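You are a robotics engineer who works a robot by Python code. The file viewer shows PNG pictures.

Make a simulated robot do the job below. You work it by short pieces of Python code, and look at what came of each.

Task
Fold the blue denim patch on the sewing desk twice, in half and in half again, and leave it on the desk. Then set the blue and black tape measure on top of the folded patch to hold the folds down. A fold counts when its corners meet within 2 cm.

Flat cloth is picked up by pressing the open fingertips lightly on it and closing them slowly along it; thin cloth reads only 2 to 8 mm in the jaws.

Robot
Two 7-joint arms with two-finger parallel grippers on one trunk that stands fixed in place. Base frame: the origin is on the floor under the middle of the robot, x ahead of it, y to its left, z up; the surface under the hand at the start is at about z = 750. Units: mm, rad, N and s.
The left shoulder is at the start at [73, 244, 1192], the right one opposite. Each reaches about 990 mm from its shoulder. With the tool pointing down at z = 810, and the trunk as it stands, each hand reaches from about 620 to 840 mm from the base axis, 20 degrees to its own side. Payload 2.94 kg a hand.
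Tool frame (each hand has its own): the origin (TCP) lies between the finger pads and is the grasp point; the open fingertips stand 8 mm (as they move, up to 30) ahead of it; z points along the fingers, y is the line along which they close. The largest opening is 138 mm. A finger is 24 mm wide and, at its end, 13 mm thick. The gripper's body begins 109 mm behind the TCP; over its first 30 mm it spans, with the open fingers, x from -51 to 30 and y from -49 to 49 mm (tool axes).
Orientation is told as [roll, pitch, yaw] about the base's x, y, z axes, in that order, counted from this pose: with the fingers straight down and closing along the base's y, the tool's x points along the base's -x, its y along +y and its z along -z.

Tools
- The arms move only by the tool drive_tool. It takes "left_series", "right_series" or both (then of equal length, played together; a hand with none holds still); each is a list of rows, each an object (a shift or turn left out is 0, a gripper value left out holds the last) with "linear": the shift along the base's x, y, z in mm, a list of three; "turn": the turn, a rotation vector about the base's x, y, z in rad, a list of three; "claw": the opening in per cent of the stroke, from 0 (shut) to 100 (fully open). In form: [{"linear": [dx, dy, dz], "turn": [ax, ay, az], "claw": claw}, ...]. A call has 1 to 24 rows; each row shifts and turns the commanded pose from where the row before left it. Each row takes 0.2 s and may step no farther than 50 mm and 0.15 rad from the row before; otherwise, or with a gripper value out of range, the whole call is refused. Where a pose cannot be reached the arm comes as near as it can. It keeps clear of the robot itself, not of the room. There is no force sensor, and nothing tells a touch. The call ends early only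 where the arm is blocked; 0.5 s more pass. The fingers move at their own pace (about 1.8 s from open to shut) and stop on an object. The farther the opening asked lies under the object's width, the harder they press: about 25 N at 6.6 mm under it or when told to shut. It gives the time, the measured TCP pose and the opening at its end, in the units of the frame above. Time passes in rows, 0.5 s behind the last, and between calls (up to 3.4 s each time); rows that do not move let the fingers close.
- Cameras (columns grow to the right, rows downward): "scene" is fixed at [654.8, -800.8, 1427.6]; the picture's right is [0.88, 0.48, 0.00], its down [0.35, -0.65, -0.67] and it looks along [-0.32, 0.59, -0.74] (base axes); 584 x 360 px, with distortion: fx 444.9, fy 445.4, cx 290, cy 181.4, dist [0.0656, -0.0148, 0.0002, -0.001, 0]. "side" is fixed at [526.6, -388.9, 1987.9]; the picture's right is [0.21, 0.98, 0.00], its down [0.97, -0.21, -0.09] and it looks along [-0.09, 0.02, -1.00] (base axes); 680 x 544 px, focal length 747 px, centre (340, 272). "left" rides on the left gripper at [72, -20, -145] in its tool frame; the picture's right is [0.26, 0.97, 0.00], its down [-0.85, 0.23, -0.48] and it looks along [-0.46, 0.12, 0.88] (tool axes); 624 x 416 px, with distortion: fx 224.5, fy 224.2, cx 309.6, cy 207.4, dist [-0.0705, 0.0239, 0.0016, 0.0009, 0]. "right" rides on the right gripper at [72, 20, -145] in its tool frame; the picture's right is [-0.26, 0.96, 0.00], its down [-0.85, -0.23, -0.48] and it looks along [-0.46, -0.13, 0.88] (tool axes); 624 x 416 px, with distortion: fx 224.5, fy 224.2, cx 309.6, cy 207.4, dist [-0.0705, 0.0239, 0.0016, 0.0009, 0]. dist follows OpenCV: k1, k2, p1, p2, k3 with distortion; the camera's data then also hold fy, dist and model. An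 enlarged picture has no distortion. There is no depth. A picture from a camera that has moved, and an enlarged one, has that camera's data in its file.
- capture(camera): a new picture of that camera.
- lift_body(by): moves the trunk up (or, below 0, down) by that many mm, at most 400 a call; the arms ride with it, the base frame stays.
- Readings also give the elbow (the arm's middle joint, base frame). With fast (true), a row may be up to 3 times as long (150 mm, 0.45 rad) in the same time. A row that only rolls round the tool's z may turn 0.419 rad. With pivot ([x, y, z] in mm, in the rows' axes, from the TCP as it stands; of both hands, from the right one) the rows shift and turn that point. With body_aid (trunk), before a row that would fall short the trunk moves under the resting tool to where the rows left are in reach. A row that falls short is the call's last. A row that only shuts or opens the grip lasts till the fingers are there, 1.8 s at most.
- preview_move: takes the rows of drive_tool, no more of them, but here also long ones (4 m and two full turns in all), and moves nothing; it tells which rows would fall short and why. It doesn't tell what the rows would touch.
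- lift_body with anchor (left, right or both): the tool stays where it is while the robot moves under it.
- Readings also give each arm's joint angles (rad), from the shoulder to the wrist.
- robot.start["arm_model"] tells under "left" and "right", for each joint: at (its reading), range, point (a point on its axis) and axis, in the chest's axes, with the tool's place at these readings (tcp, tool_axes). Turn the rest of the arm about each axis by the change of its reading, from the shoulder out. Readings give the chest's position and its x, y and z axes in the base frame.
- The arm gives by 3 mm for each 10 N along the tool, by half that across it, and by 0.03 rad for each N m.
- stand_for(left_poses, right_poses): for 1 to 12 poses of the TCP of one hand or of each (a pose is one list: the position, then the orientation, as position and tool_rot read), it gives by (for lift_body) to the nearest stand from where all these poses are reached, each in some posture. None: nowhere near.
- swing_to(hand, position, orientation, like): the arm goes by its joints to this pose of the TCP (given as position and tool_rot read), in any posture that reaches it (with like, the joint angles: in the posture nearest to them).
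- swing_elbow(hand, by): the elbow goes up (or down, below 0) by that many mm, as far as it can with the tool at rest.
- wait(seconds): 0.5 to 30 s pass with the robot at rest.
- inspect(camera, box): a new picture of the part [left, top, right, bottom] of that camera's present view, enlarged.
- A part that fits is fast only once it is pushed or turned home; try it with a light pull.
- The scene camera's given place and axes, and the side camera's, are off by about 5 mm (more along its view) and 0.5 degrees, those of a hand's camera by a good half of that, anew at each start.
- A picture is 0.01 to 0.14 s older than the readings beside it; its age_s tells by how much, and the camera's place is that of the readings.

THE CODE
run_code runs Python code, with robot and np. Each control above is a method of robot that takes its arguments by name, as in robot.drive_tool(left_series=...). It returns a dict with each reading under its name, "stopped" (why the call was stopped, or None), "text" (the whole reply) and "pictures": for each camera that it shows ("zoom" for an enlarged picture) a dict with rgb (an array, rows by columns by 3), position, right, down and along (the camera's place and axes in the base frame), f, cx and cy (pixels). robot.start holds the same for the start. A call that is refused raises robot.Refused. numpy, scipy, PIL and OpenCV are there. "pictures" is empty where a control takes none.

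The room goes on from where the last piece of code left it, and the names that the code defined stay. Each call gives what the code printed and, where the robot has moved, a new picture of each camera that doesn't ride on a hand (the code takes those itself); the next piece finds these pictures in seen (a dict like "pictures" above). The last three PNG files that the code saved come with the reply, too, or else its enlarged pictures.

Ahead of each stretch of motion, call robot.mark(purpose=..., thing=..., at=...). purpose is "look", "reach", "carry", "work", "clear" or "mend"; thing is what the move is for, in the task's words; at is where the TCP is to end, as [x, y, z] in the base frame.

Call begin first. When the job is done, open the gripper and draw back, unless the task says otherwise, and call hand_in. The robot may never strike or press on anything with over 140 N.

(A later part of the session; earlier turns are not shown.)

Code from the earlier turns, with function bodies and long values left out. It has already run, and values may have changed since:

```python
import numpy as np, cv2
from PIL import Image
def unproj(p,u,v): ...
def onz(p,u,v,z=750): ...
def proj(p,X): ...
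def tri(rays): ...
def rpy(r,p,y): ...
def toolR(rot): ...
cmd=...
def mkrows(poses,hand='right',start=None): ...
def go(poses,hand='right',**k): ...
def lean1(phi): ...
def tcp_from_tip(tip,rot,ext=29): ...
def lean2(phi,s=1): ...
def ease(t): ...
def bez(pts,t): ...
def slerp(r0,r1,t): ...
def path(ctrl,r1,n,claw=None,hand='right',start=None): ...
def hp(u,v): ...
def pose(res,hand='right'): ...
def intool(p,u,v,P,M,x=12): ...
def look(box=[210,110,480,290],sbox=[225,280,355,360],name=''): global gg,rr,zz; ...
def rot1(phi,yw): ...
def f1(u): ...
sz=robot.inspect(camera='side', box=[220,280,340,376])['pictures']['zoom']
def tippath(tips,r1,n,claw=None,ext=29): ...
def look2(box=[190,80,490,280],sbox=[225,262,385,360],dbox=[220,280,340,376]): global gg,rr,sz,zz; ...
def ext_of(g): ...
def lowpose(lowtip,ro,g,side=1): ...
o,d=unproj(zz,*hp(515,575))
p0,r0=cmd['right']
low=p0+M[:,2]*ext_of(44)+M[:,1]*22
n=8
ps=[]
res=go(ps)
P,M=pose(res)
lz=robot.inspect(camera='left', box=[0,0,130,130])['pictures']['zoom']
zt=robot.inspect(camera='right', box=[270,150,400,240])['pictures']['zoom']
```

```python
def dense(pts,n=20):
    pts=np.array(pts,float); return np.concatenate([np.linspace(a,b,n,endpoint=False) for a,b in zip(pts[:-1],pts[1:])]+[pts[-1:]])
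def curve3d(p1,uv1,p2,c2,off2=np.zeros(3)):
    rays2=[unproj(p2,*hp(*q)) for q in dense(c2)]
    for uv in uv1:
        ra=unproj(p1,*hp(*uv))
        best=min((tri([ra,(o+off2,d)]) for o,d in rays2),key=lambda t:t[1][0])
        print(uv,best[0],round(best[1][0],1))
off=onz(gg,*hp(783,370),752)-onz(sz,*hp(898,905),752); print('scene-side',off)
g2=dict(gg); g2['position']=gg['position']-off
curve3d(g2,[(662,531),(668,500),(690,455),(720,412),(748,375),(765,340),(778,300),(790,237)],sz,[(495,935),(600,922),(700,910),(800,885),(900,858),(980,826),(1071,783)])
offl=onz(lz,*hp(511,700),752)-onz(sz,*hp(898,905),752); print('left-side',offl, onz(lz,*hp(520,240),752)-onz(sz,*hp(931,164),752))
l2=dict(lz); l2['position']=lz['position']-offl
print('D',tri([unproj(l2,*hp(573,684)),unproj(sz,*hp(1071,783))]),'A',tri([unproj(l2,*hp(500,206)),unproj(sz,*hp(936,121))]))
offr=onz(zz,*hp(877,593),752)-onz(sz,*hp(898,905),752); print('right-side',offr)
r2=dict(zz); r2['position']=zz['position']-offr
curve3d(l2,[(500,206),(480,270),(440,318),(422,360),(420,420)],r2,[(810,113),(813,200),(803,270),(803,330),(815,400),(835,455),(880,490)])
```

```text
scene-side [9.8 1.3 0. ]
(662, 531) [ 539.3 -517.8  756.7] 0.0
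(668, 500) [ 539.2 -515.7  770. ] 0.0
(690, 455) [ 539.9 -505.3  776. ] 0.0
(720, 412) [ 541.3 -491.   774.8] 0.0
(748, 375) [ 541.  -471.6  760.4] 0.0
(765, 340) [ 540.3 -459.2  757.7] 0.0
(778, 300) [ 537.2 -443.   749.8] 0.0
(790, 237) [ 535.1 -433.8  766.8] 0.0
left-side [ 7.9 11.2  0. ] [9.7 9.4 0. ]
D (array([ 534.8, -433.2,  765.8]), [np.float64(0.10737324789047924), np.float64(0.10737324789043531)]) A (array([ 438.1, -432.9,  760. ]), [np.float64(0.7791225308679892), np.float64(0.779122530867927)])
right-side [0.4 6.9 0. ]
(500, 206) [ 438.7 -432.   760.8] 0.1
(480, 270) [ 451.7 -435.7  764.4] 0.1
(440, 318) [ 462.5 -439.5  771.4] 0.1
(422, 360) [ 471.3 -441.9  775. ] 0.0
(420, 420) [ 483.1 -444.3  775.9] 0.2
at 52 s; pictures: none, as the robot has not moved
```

```python
ps=path([[498,-444,828],[522,-468,832],[522,-468,787.5]],rot1(0,-0.06),9)
gs=[44,44,44,38,31,25,25,25,25]
ps=[(p[0],p[1],g/1.382) for p,g in zip(ps,gs)]
for p,g in zip(ps,gs):
    M=toolR(p[1]); print(p[0]+M@[0,g/2,ext_of(g)],p[0]+M@[0,-g/2,ext_of(g)])
sl=path([[521.5,-494,787.5]],rot1(0,-0.06-0.25),9,start=(ps[-1][0],ps[-1][1]))
print(robot.preview_move(right_series=mkrows(ps+sl))['text'])
robot.mark(purpose='mend',thing='blue denim patch',at=[521.5,-494,787.5])
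res=go(ps+sl)
look2(box=[160,60,460,260],sbox=[225,245,385,360])
```

```text
[ 498.7 -437.8  767.6] [ 492.8 -477.8  785.1]
[ 499.8 -436.7  774.4] [ 494.1 -477.4  790.3]
[ 502.9 -436.9  782.4] [ 497.6 -478.4  796. ]
[ 507.9 -442.1  788.2] [ 503.8 -478.7  797.5]
[ 513.9 -449.1  788.2] [ 511.  -479.5  793.6]
[ 518.9 -455.   781.7] [ 516.9 -479.7  784.3]
[ 521.8 -456.1  771.3] [ 520.1 -481.   772.5]
[ 522.7 -455.8  761.9] [ 521.1 -480.8  762.3]
[ 522.7 -455.5  758.2] [ 521.3 -480.5  758.2]
every row is in reach
t 56.1 stopped None cmd [ 521.5 -494.   787.5] meas [519.8, -492.3, 789.2] [0.003, 0.0, -0.309] gap 24.9 joints [1.021, 1.504, -1.347, 1.873, 1.501, -1.103, 0.929] chest [29.0, -0.8, 1184.9]
at 56 s; pictures: scene, side, zr.png, g1.png, sz.png
```

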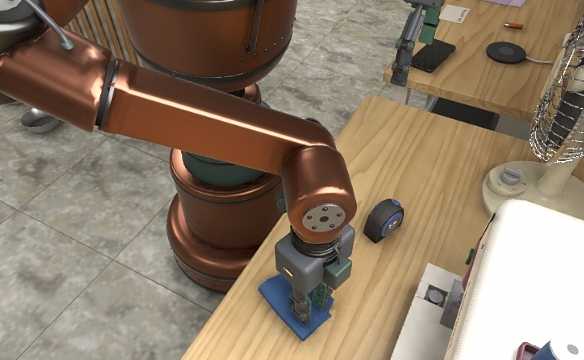

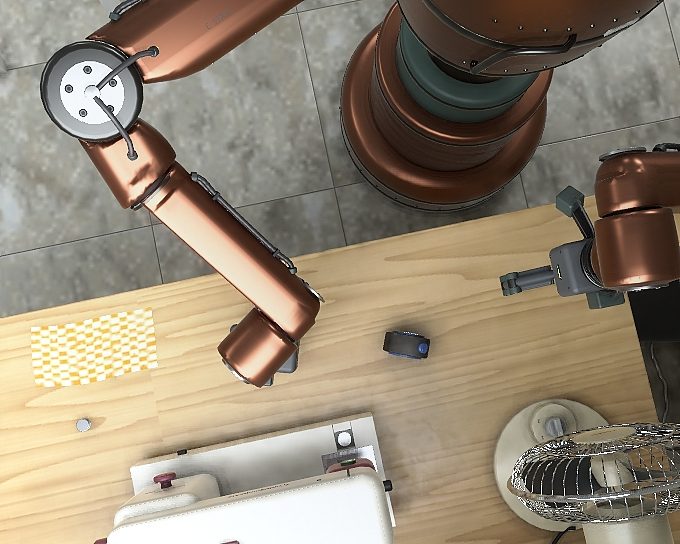

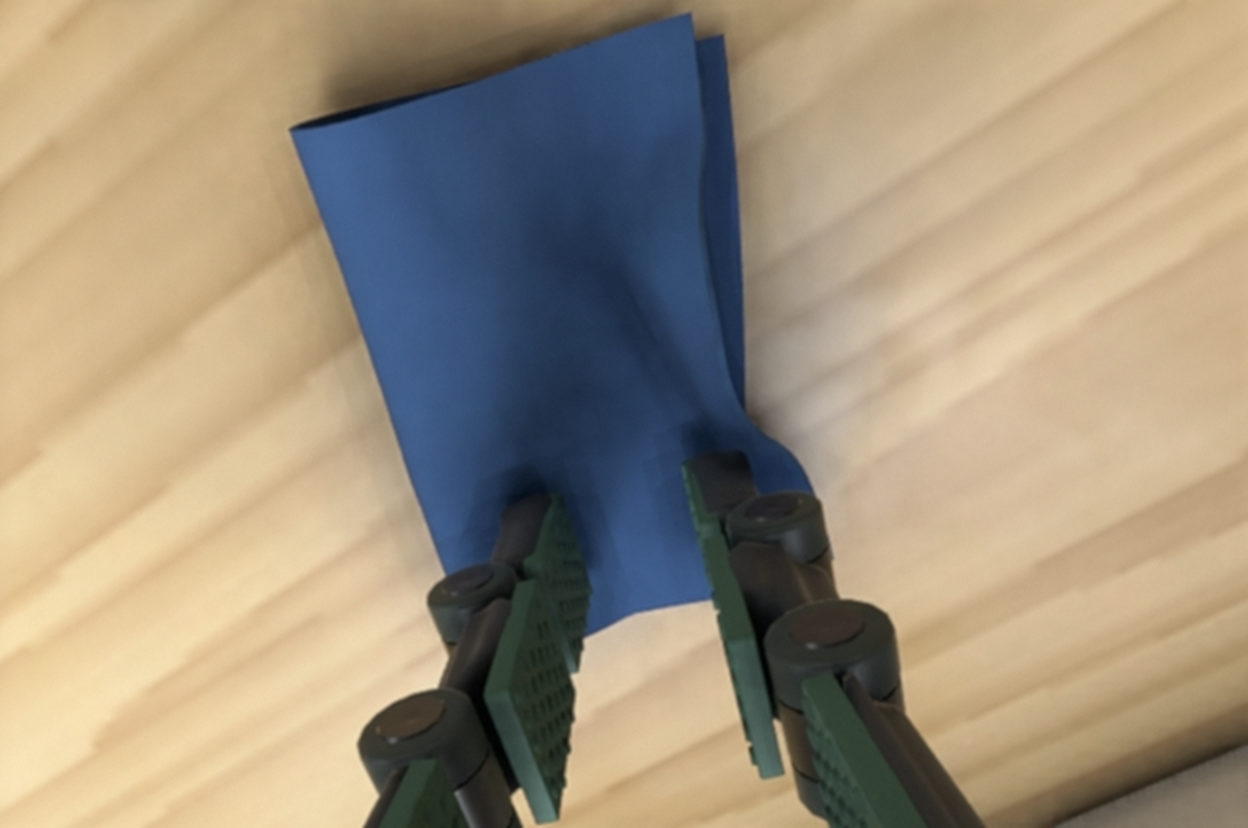

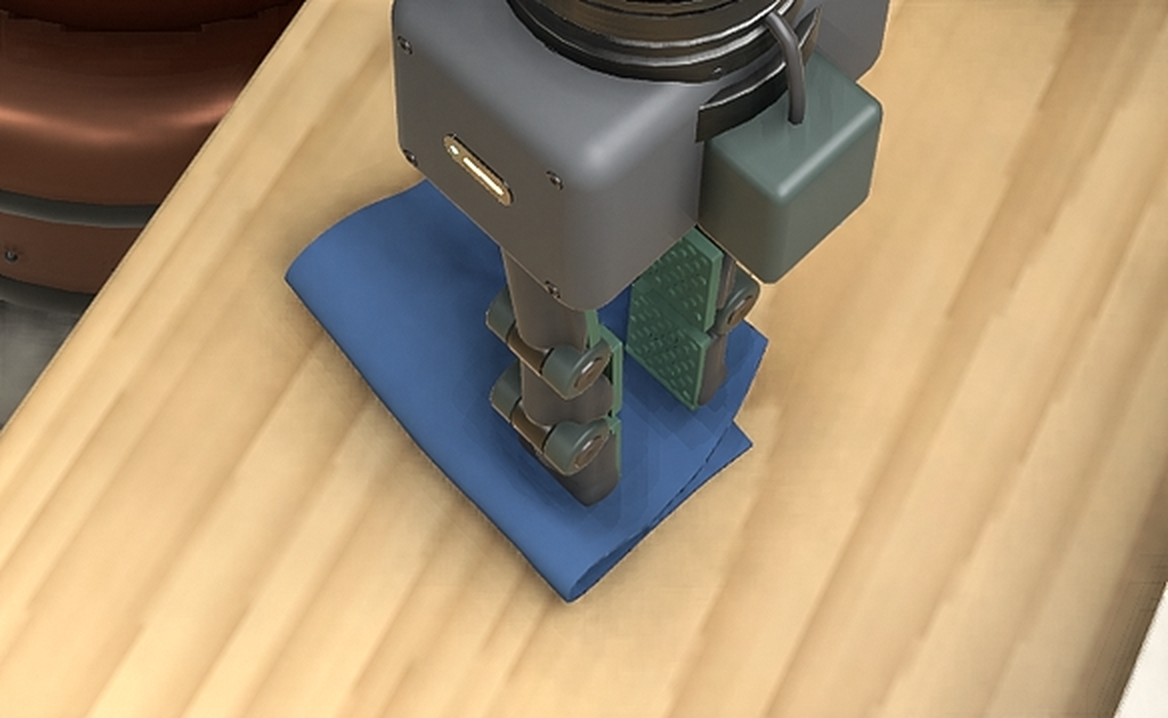

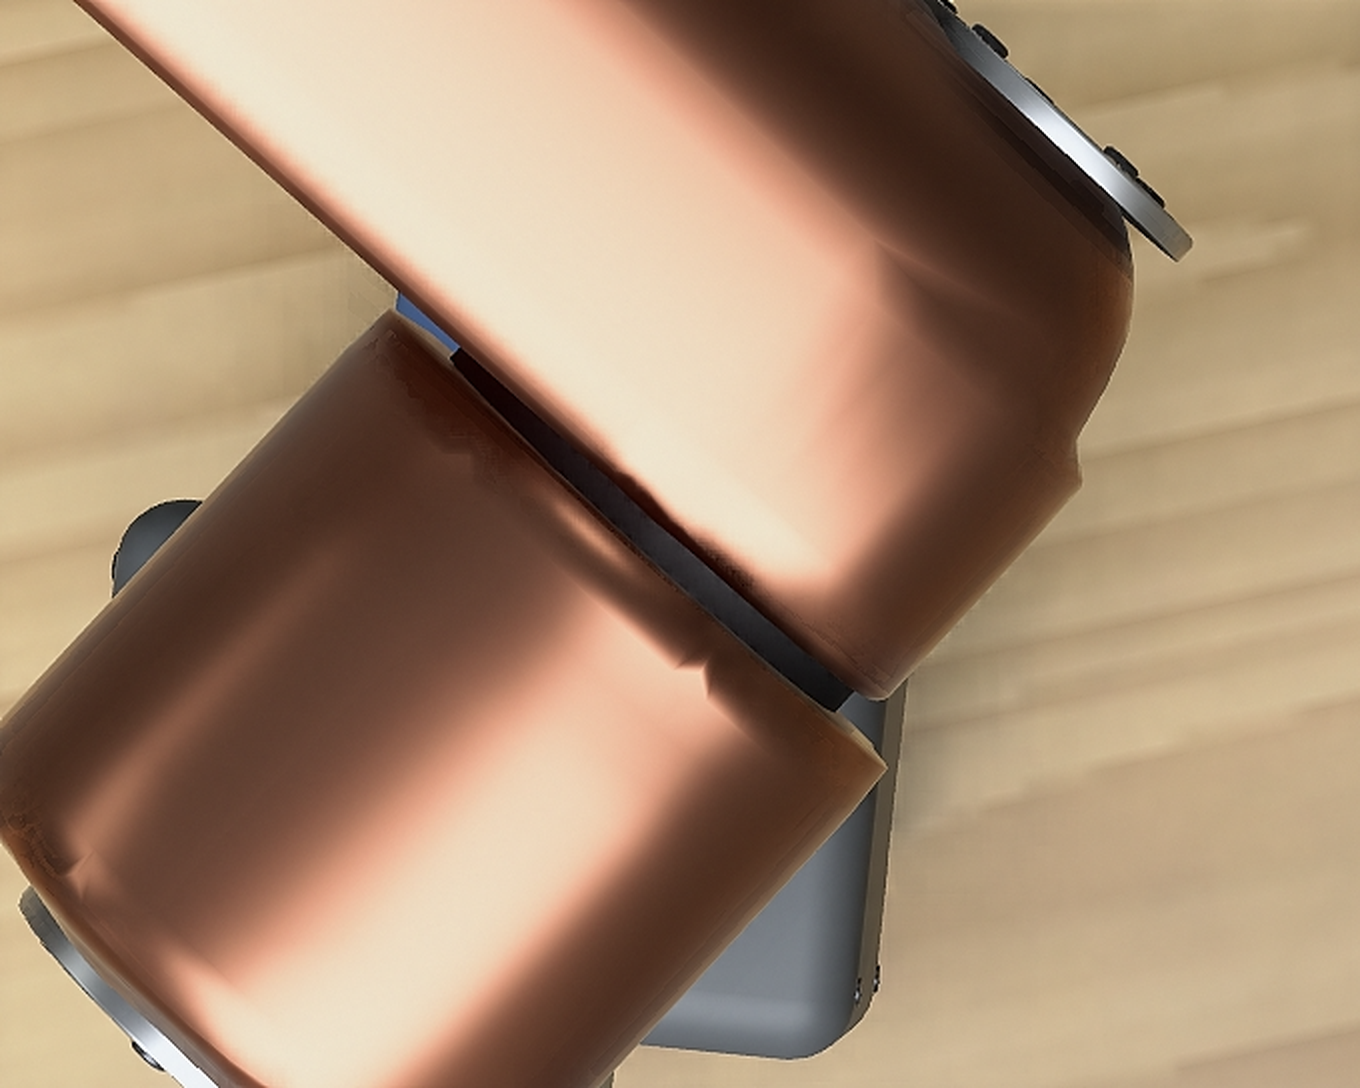

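```python
lz=robot.inspect(camera='left', box=[0,0,130,130])['pictures']['zoom']
Image.fromarray(lz['rgb']).resize((1248,828),Image.LANCZOS).save('lz.png')
def corr(p,o):
    q=dict(p); q['position']=np.array(p['position'])-o; return q
T=np.array([1,3,0.])
OS,OC,OL,OR=-T,off-T,offl-T,np.array([0,2.5,0])
g2=corr(gg,OC); r2=corr(zz,OR)
print('C',onz(g2,*hp(752,445),752),'D',onz(g2,*hp(767,340),766),'foldD',onz(g2,*hp(570,601),756),'foldA',onz(g2,*hp(286,277),758))
print('B',onz(r2,*hp(723,36),752),'A',onz(r2,*hp(690,14),760),'foldA',onz(r2,*hp(290,130),764))
g3=robot.inspect(camera='scene', box=[280,300,350,345])['pictures']['zoom']
Image.fromarray(g3['rgb']).resize((1168,718),Image.LANCZOS).save('g3.png')
```

```text
C [ 549.7 -481.4  752. ] D [ 543.  -460.2  766. ] foldD [ 528.4 -541.1  756. ] foldA [ 422.8 -500.   758. ]
B [ 454.1 -433.1  752. ] A [ 448.7 -437.2  760. ] foldA [ 426.2 -502.7  764. ]
at 56 s; pictures: lz.png, g3.png
```

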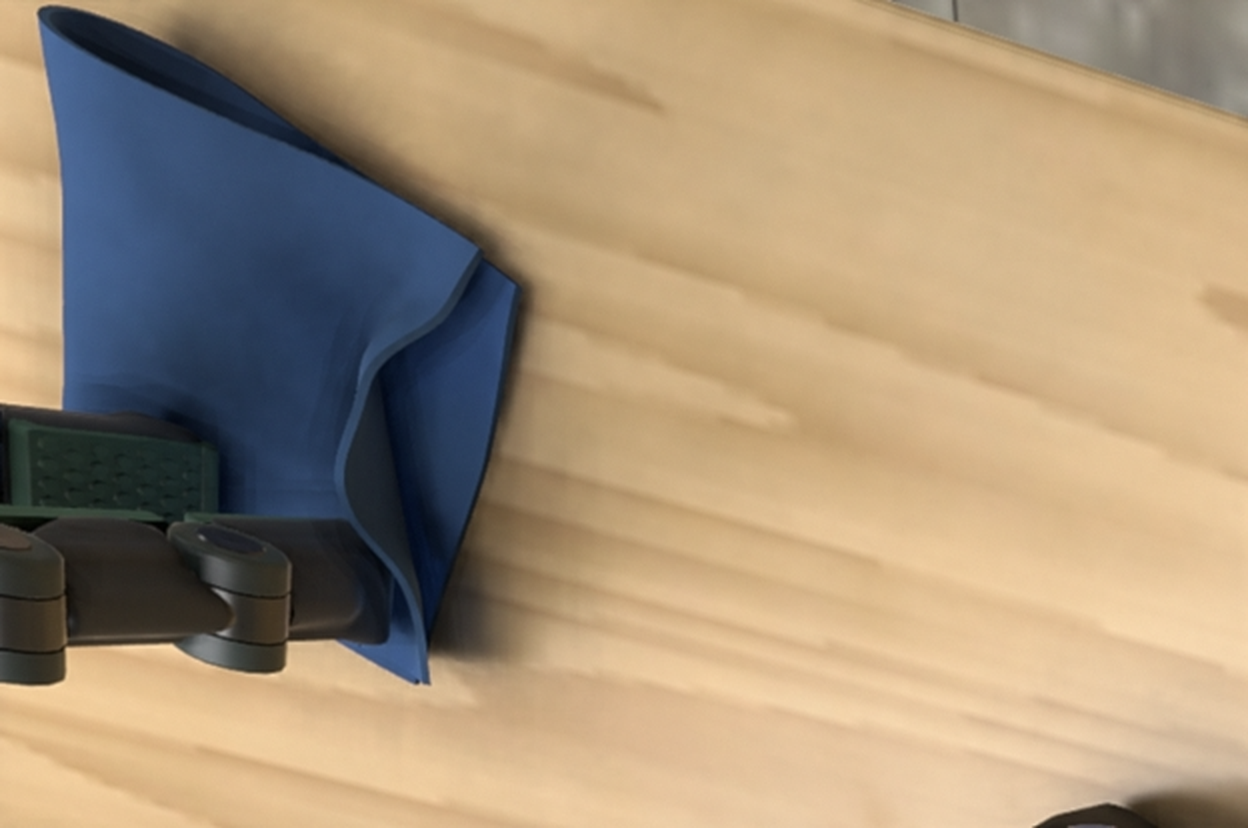

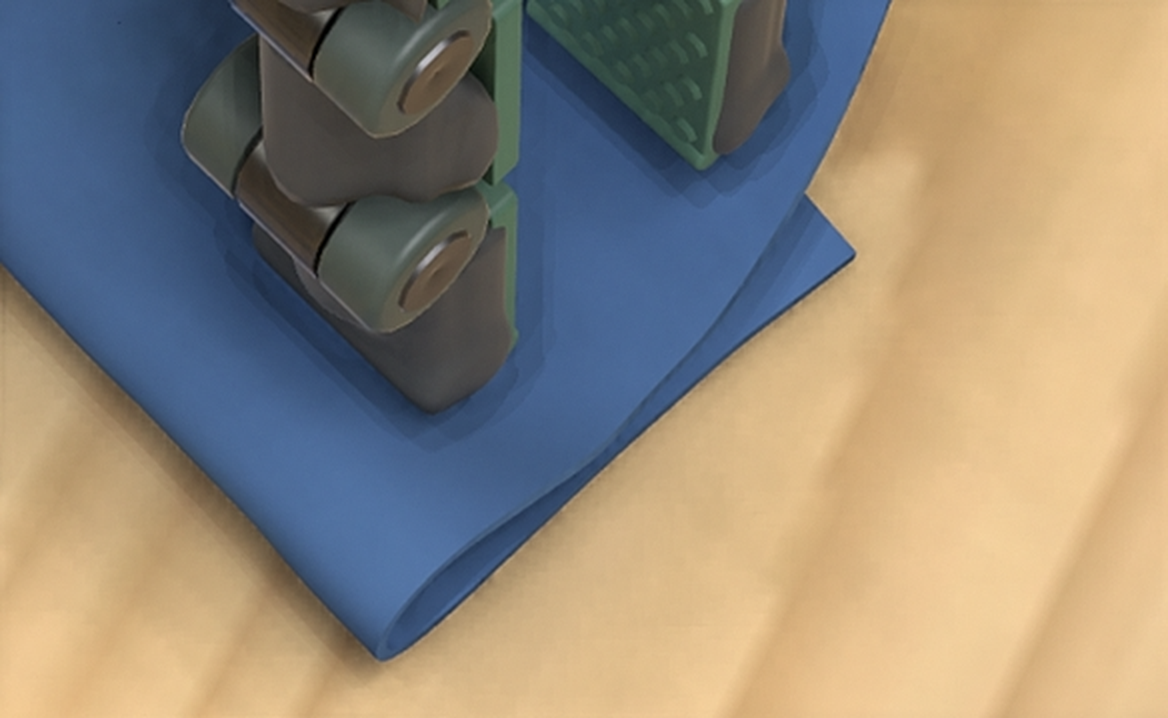

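```python
l2=corr(lz,OL)
print('bottom edge (left cam)')
for uv in [(517,288),(505,380),(487,470),(465,540),(440,610),(415,683),(428,684)]: print(uv,onz(l2,*hp(*uv),752))
print('bottom edge (right cam)')
for uv in [(723,36),(735,150),(742,270),(745,400)]: print(uv,onz(r2,*hp(*uv),752))
print('D',tri([unproj(l2,*hp(428,684)),unproj(g2,*hp(767,340))]))
curve3d(l2,[(480,250),(450,305),(410,335),(370,360),(348,420),(338,470),(348,515),(385,560),(412,610)],r2,[(690,14),(700,90),(702,150),(700,210),(708,290),(725,370),(745,415),(785,445),(812,485)])
# fan cage and sewing machine head
sd=robot.capture(camera='side')['pictures']['side']; sc=robot.capture(camera='scene')['pictures']['scene']
for z in (950,1050,1150): print('fan cage near side',z,onz(sd,510,485,z),onz(sd,560,437,z),onz(sd,660,423,z))
for z in (950,1020): print('machine',z,onz(sd,375,470,z),onz(sd,130,520,z))
```

```text
bottom edge (left cam)
(517, 288) [ 454.9 -437.   752. ]
(505, 380) [ 474.4 -443.8  752. ]
(487, 470) [ 494.9 -452.3  752. ]
(465, 540) [ 512.1 -461.   752. ]
(440, 610) [ 530.2 -470.9  752. ]
(415, 683) [ 549.9 -481.4  752. ]
(428, 684) [ 549.3 -478.3  752. ]
bottom edge (right cam)
(723, 36) [ 454.1 -433.1  752. ]
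(735, 150) [ 470.5 -440.   752. ]
(742, 270) [ 489.2 -449.   752. ]
(745, 400) [ 511.6 -460.9  752. ]
D (array([ 543.7, -461.5,  768.7]), [np.float64(0.2152979169270588), np.float64(0.2152979169269886)])
(480, 250) [ 449.2 -437.2  758.6] 0.0
(450, 305) [ 461.2 -442.7  762.2] 0.1
(410, 335) [ 469.  -447.7  767.3] 0.1
(370, 360) [ 475.3 -451.9  772.9] 0.1
(348, 420) [ 488.2 -457.4  775.1] 0.2
(338, 470) [ 499.  -460.7  776.7] 0.1
(348, 515) [ 507.9 -461.   776.9] 0.0
(385, 560) [ 516.1 -458.3  774.1] 0.1
(412, 610) [ 526.4 -457.6  771.7] 0.1
fan cage near side 950 [ 768.9 -203.9  950. ] [ 720.4 -122.5  950. ] [730.5  15.9 950. ]
fan cage near side 1050 [ 745.5 -221.8 1050. ] [ 701.8 -148.1 1050. ] [ 710.8  -23.1 1050. ]
fan cage near side 1150 [ 722.2 -239.6 1150. ] [ 683.1 -173.8 1150. ] [ 691.2  -62.1 1150. ]
machine 950 [ 711.2 -379.3  950. ] [ 707.4 -718.   950. ]
machine 1020 [ 698.8 -380.  1020. ] [ 695.2 -695.8 1020. ]
at 56 s; pictures: none, as the robot has not moved
```

```python
RL=rot1(0.87,-0.3); ML=toolR(RL); gL=40
def pinpose(contact): return np.array(contact,float)-ML[:,1]*(gL/2+11.5)-ML[:,2]*(ext_of(gL)-1.5)
nn=np.array([np.sin(0.3),np.cos(0.3),0])
pin=np.array([486,-457,752.5])
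pre=pinpose(pin+nn*24+[0,0,9])
print(pinpose(pin),pre)
ps=path([[500,-230,960],pre+nn*45+[0,0,45],pre],RL,16,claw=gL/1.382,hand='left')
print(robot.preview_move(left_series=mkrows(ps+[(pinpose(pin),RL)],'left'))['text'])
print(max(np.linalg.norm(r_['linear']) for r_ in mkrows(ps,'left')))
for p in ps[::2]:
    M=toolR(p[1]); print(p[0],'wrist',p[0]-M[:,2]*257)
```

```text
[ 486.1 -456.7  794. ] [ 493.2 -433.7  803. ]
every row is in reach
44.594379986720675
[505.2 -79.3 979.9] wrist [ 505.8  -77.4 1236.9]
[ 504.3 -114.1  973.5] wrist [ 507.5  -95.7 1229.8]
[ 503.2 -177.7  955. ] wrist [ 512.3 -129.2 1207.2]
[ 502.6 -256.8  921.6] wrist [ 520.9 -170.5 1163. ]
[ 501.7 -332.7  879.6] wrist [ 531.7 -208.4 1102.5]
[ 499.5 -389.   841.2] wrist [ 541.5 -233.5 1041.4]
[ 496.2 -420.4  815.7] wrist [ 548.  -244.1  995.3]
[ 493.6 -432.5  804.3] wrist [ 550.9 -246.   971.7]
at 56 s; pictures: scene, side
```

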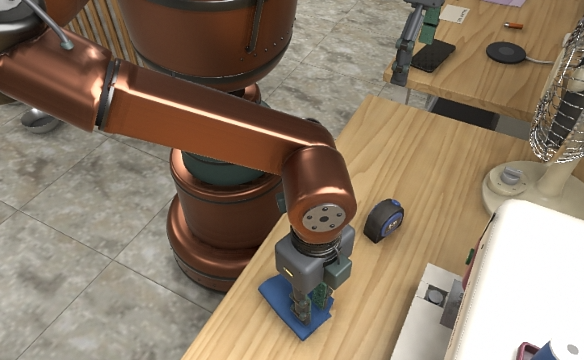

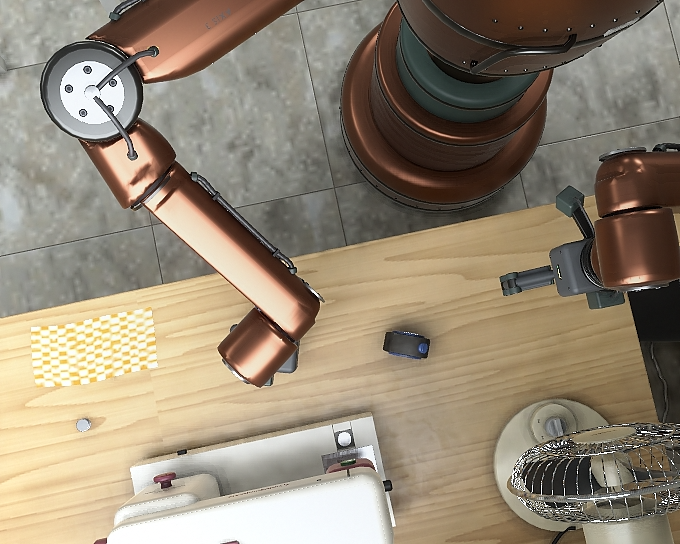

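```python
robot.mark(purpose='mend',thing='blue denim patch',at=[float(x) for x in pinpose(pin)])
resL=go(ps,'left')
print(resL['right_position'],resL['right_tool_rot'])
def look3(rbox=[200,60,500,260],lbox=[180,90,420,250],sbox=[225,245,385,360]):
    global zz,gg,lz
    zz=robot.inspect(camera='right', box=rbox)['pictures']['zoom']
    Image.fromarray(zz['rgb']).resize((1248,828),Image.LANCZOS).save('zr.png')
    gg=robot.inspect(camera='scene', box=sbox)['pictures']['zoom']
    Image.fromarray(gg['rgb']).resize((1168,718),Image.LANCZOS).save('g1.png')
    lz=robot.inspect(camera='left', box=lbox)['pictures']['zoom']
    Image.fromarray(lz['rgb']).resize((1248,828),Image.LANCZOS).save('lz.png')
look3()
```

```text
t 60.6 stopped None cmd [ 493.2 -433.7  803. ] meas [493.3, -433.5, 801.4] [-0.869, 0.0, -0.296] gap 39.9 joints [1.255, -0.312, -0.929, 0.744, 1.466, -0.948, 0.637] chest [29.2, -1.2, 1184.8]
[520.0, -492.7, 788.9] [0.003, 0.0, -0.309]
at 61 s; pictures: scene, side, zr.png, g1.png, lz.png
```

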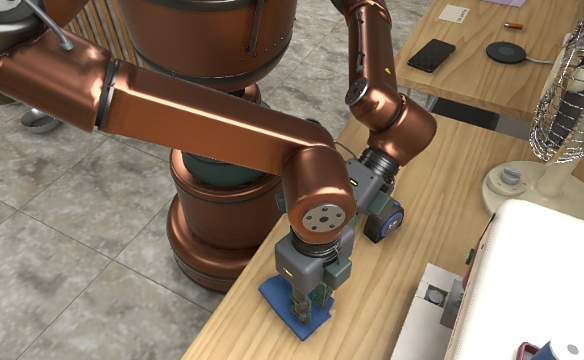

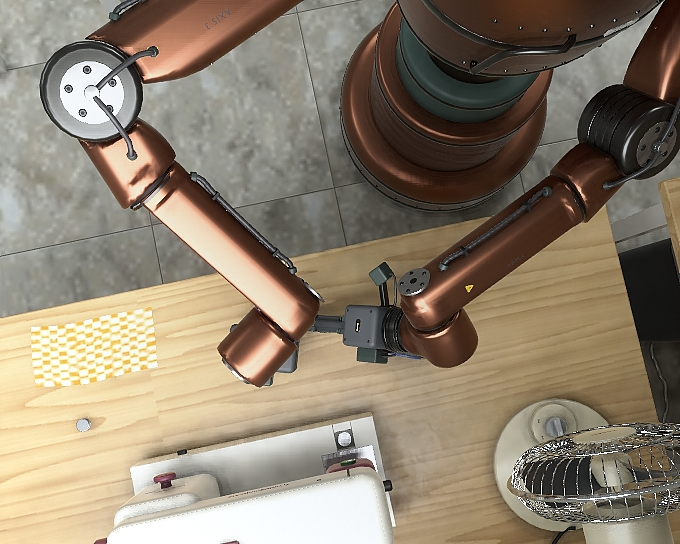

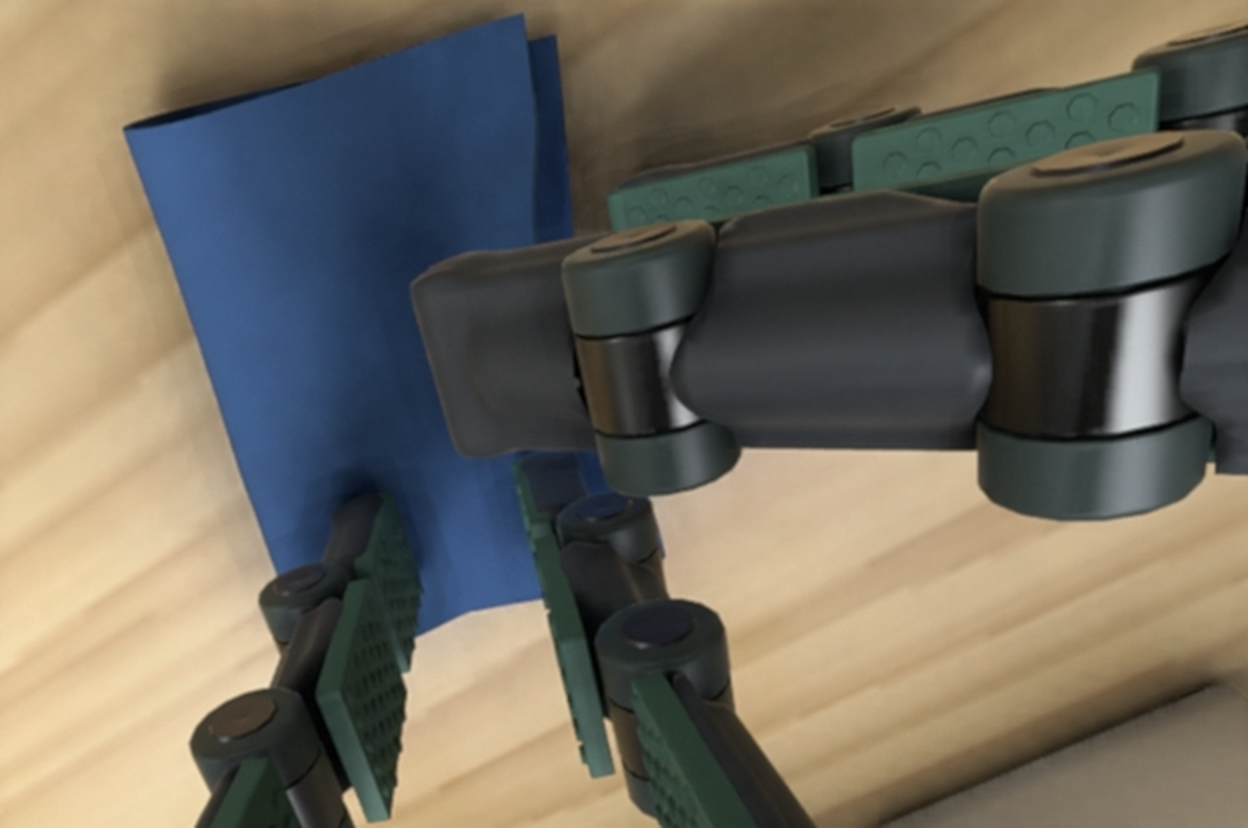

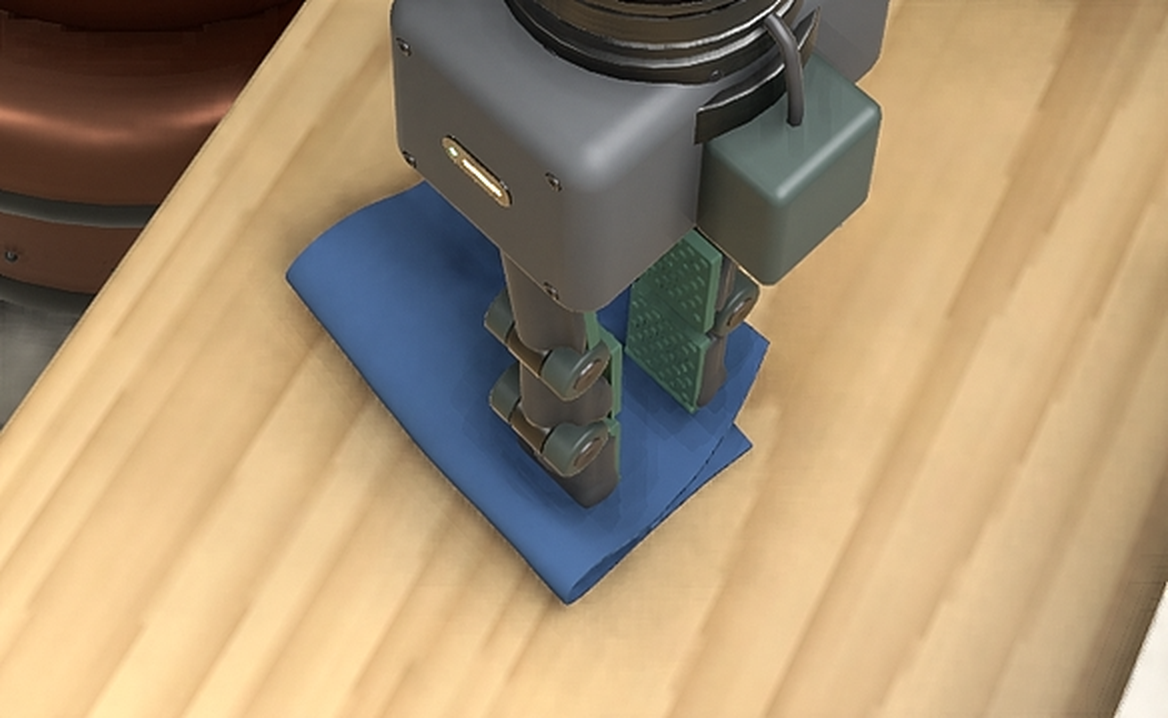

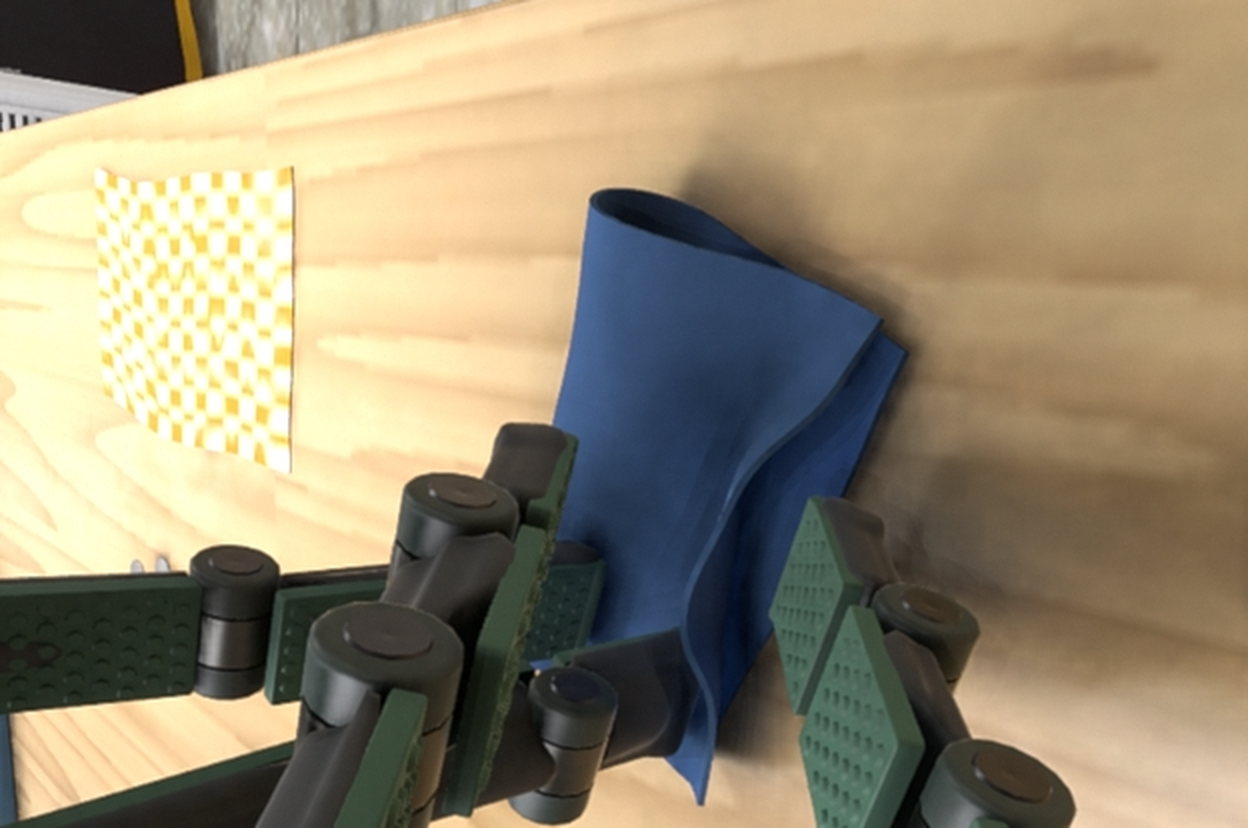

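```python
tg=pinpose(pin-nn*1.5)+[0,0,-1.5]
ps=path([tg+[0,0,10],tg+[0,0,9],tg],RL,7,hand='left')
resL=go(ps,'left')
look3()
print(robot.capture(camera='left')['pictures']['left']['position']-ML@np.array([72,-20,-145]))
```

```text
t 62.6 stopped None cmd [ 485.7 -458.1  792.5] meas [483.7, -457.8, 793.0] [-0.869, 0.0, -0.296] gap 39.6 joints [1.445, -0.414, -1.126, 0.442, 1.883, -0.85, 0.454] chest [30.7, -1.6, 1184.2]
[ 484.3 -457.7  792.9]
at 63 s; pictures: scene, side, zr.png, g1.png, lz.png
```

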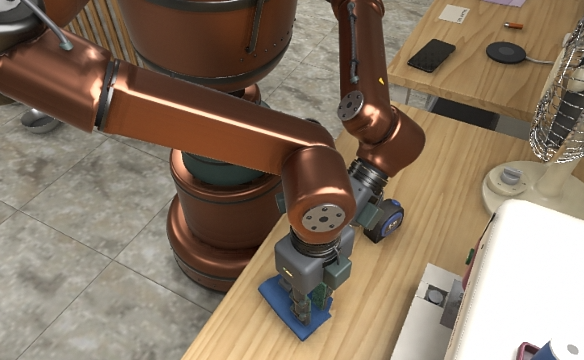

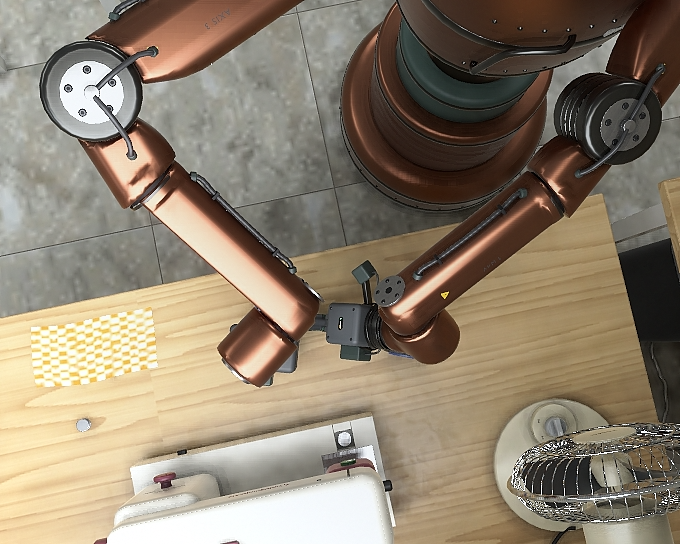

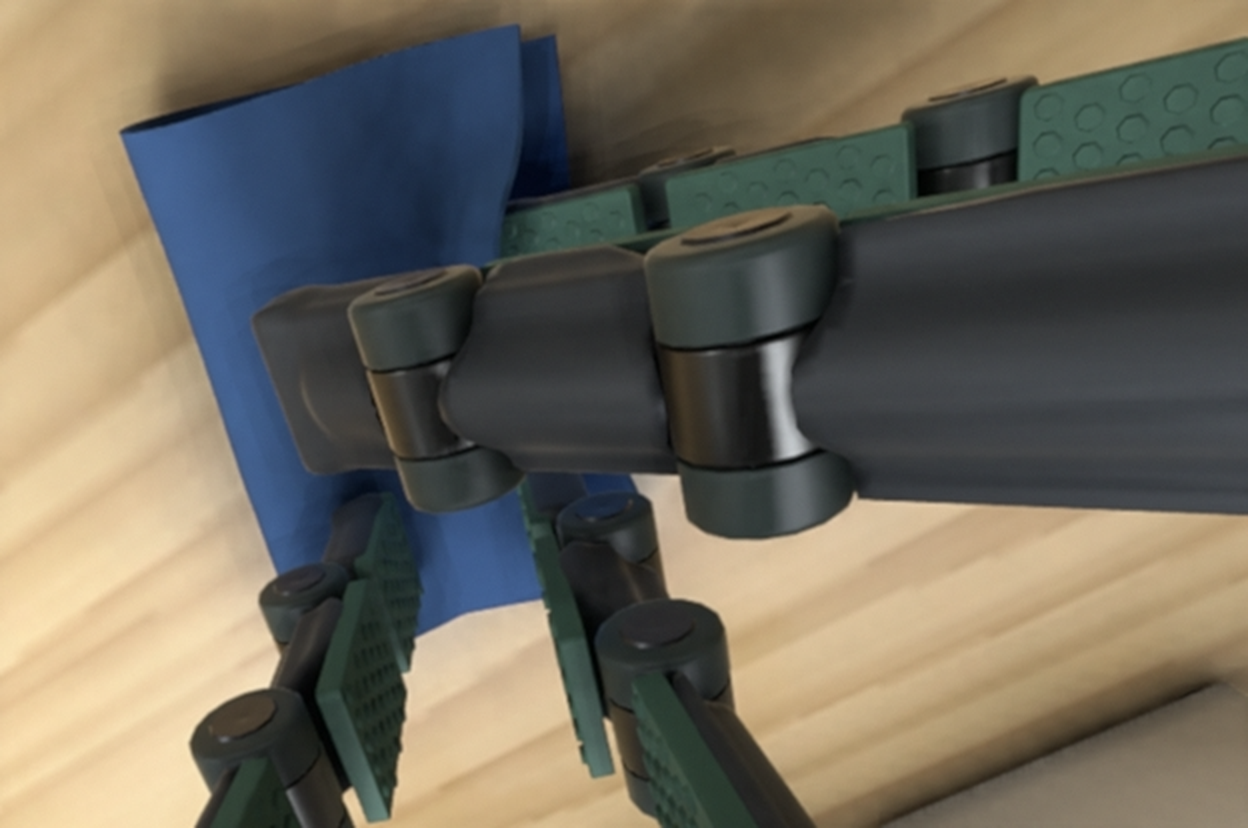

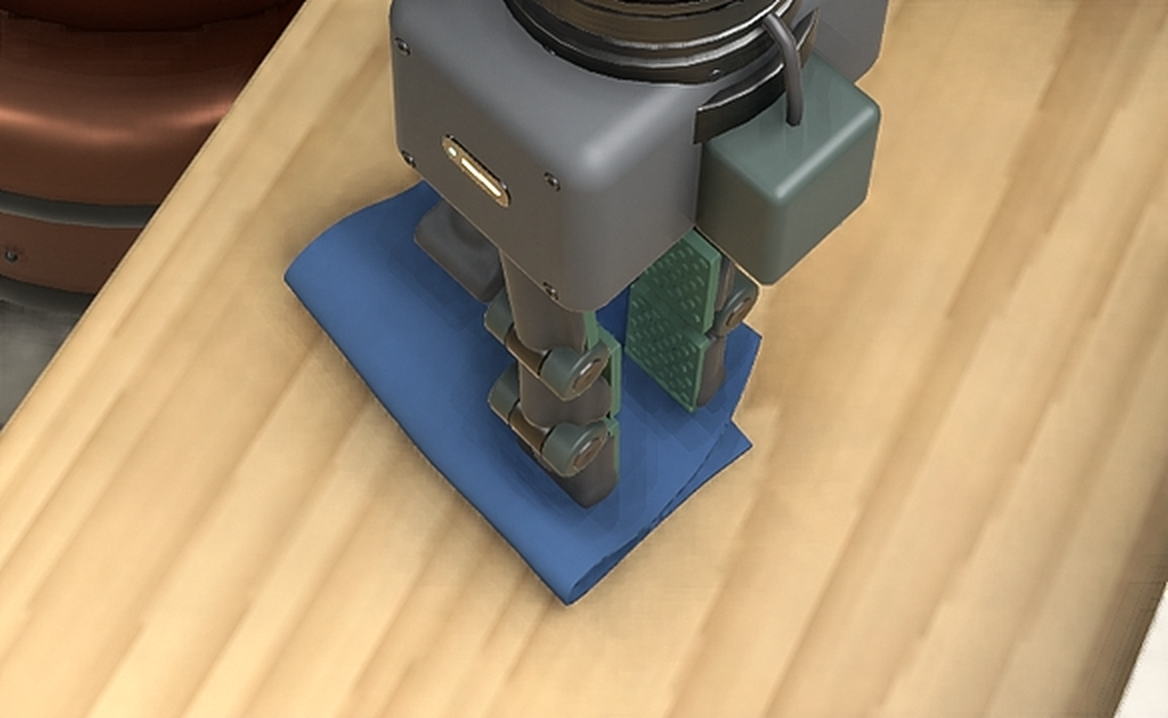

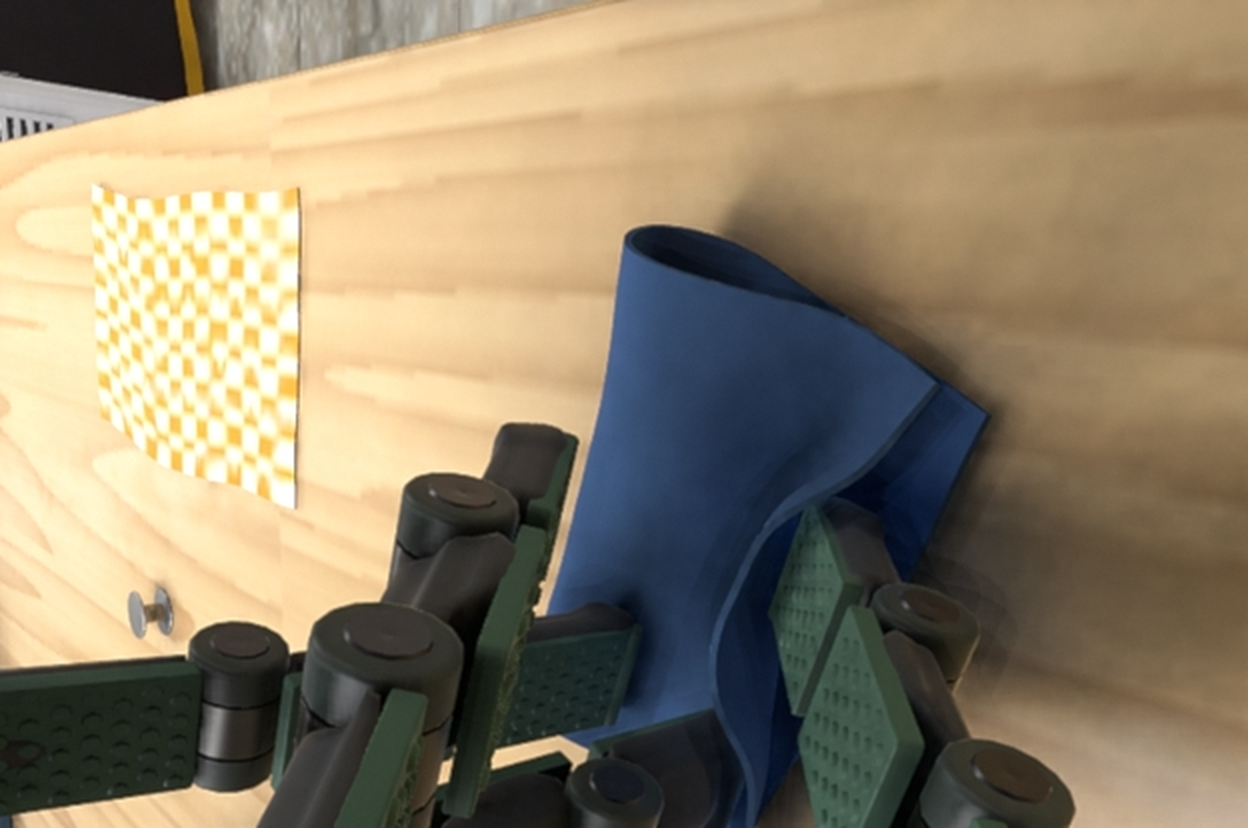

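```python
def go2(pl,pr,**k):
    n=max(len(pl),len(pr))
    pl=pl+[pl[-1]]*(n-len(pl)); pr=pr+[pr[-1]]*(n-len(pr))
    res=robot.drive_tool(left_series=mkrows(pl,'left'),right_series=mkrows(pr,'right'),**k)
    cmd['left']=(np.array(pl[-1][0],float),pl[-1][1]); cmd['right']=(np.array(pr[-1][0],float),pr[-1][1])
    print('t',res['time_s'],'stopped',res['stopped'],'chest',res['chest position'])
    for h in ('left','right'): print(h,'cmd',cmd[h][0],'meas',res[h+'_position'],res[h+'_tool_rot'],'gap',res[h+'_finger_gap'],res[h+'_joint angles'])
    return res
pl=[(cmd['left'][0]+[0,0,-1.5],RL,None)]
p0,r0=cmd['right']
pr=[(p0+[0,0,-1.5],r0,None)]
pr+=path([p0+[-7.6,-15.2,-1.5]],rot1(0,-0.31-0.22),8,start=(pr[0][0],r0))
print(robot.preview_move(left_series=mkrows(pl*9,'left'),right_series=mkrows(pr))['text'])
robot.mark(purpose='mend',thing='blue denim patch',at=[float(x) for x in pr[-1][0]])
res=go2(pl,pr)
look3(lbox=[220,120,460,280])
```

```text
every row is in reach
t 64.8 stopped None chest [30.7, -1.5, 1184.2]
left cmd [ 485.7 -458.1  791. ] meas [484.5, -457.0, 792.1] [-0.869, 0.0, -0.296] gap 39.6 [1.449, -0.429, -1.105, 0.41, 1.878, -0.859, 0.433]
right cmd [ 513.9 -509.2  786. ] meas [512.2, -508.0, 786.9] [0.003, 0.002, -0.528] gap 24.9 [0.997, 1.531, -1.337, 1.871, 1.508, -1.087, 1.117]
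at 65 s; pictures: scene, side, zr.png, g1.png, lz.png
```

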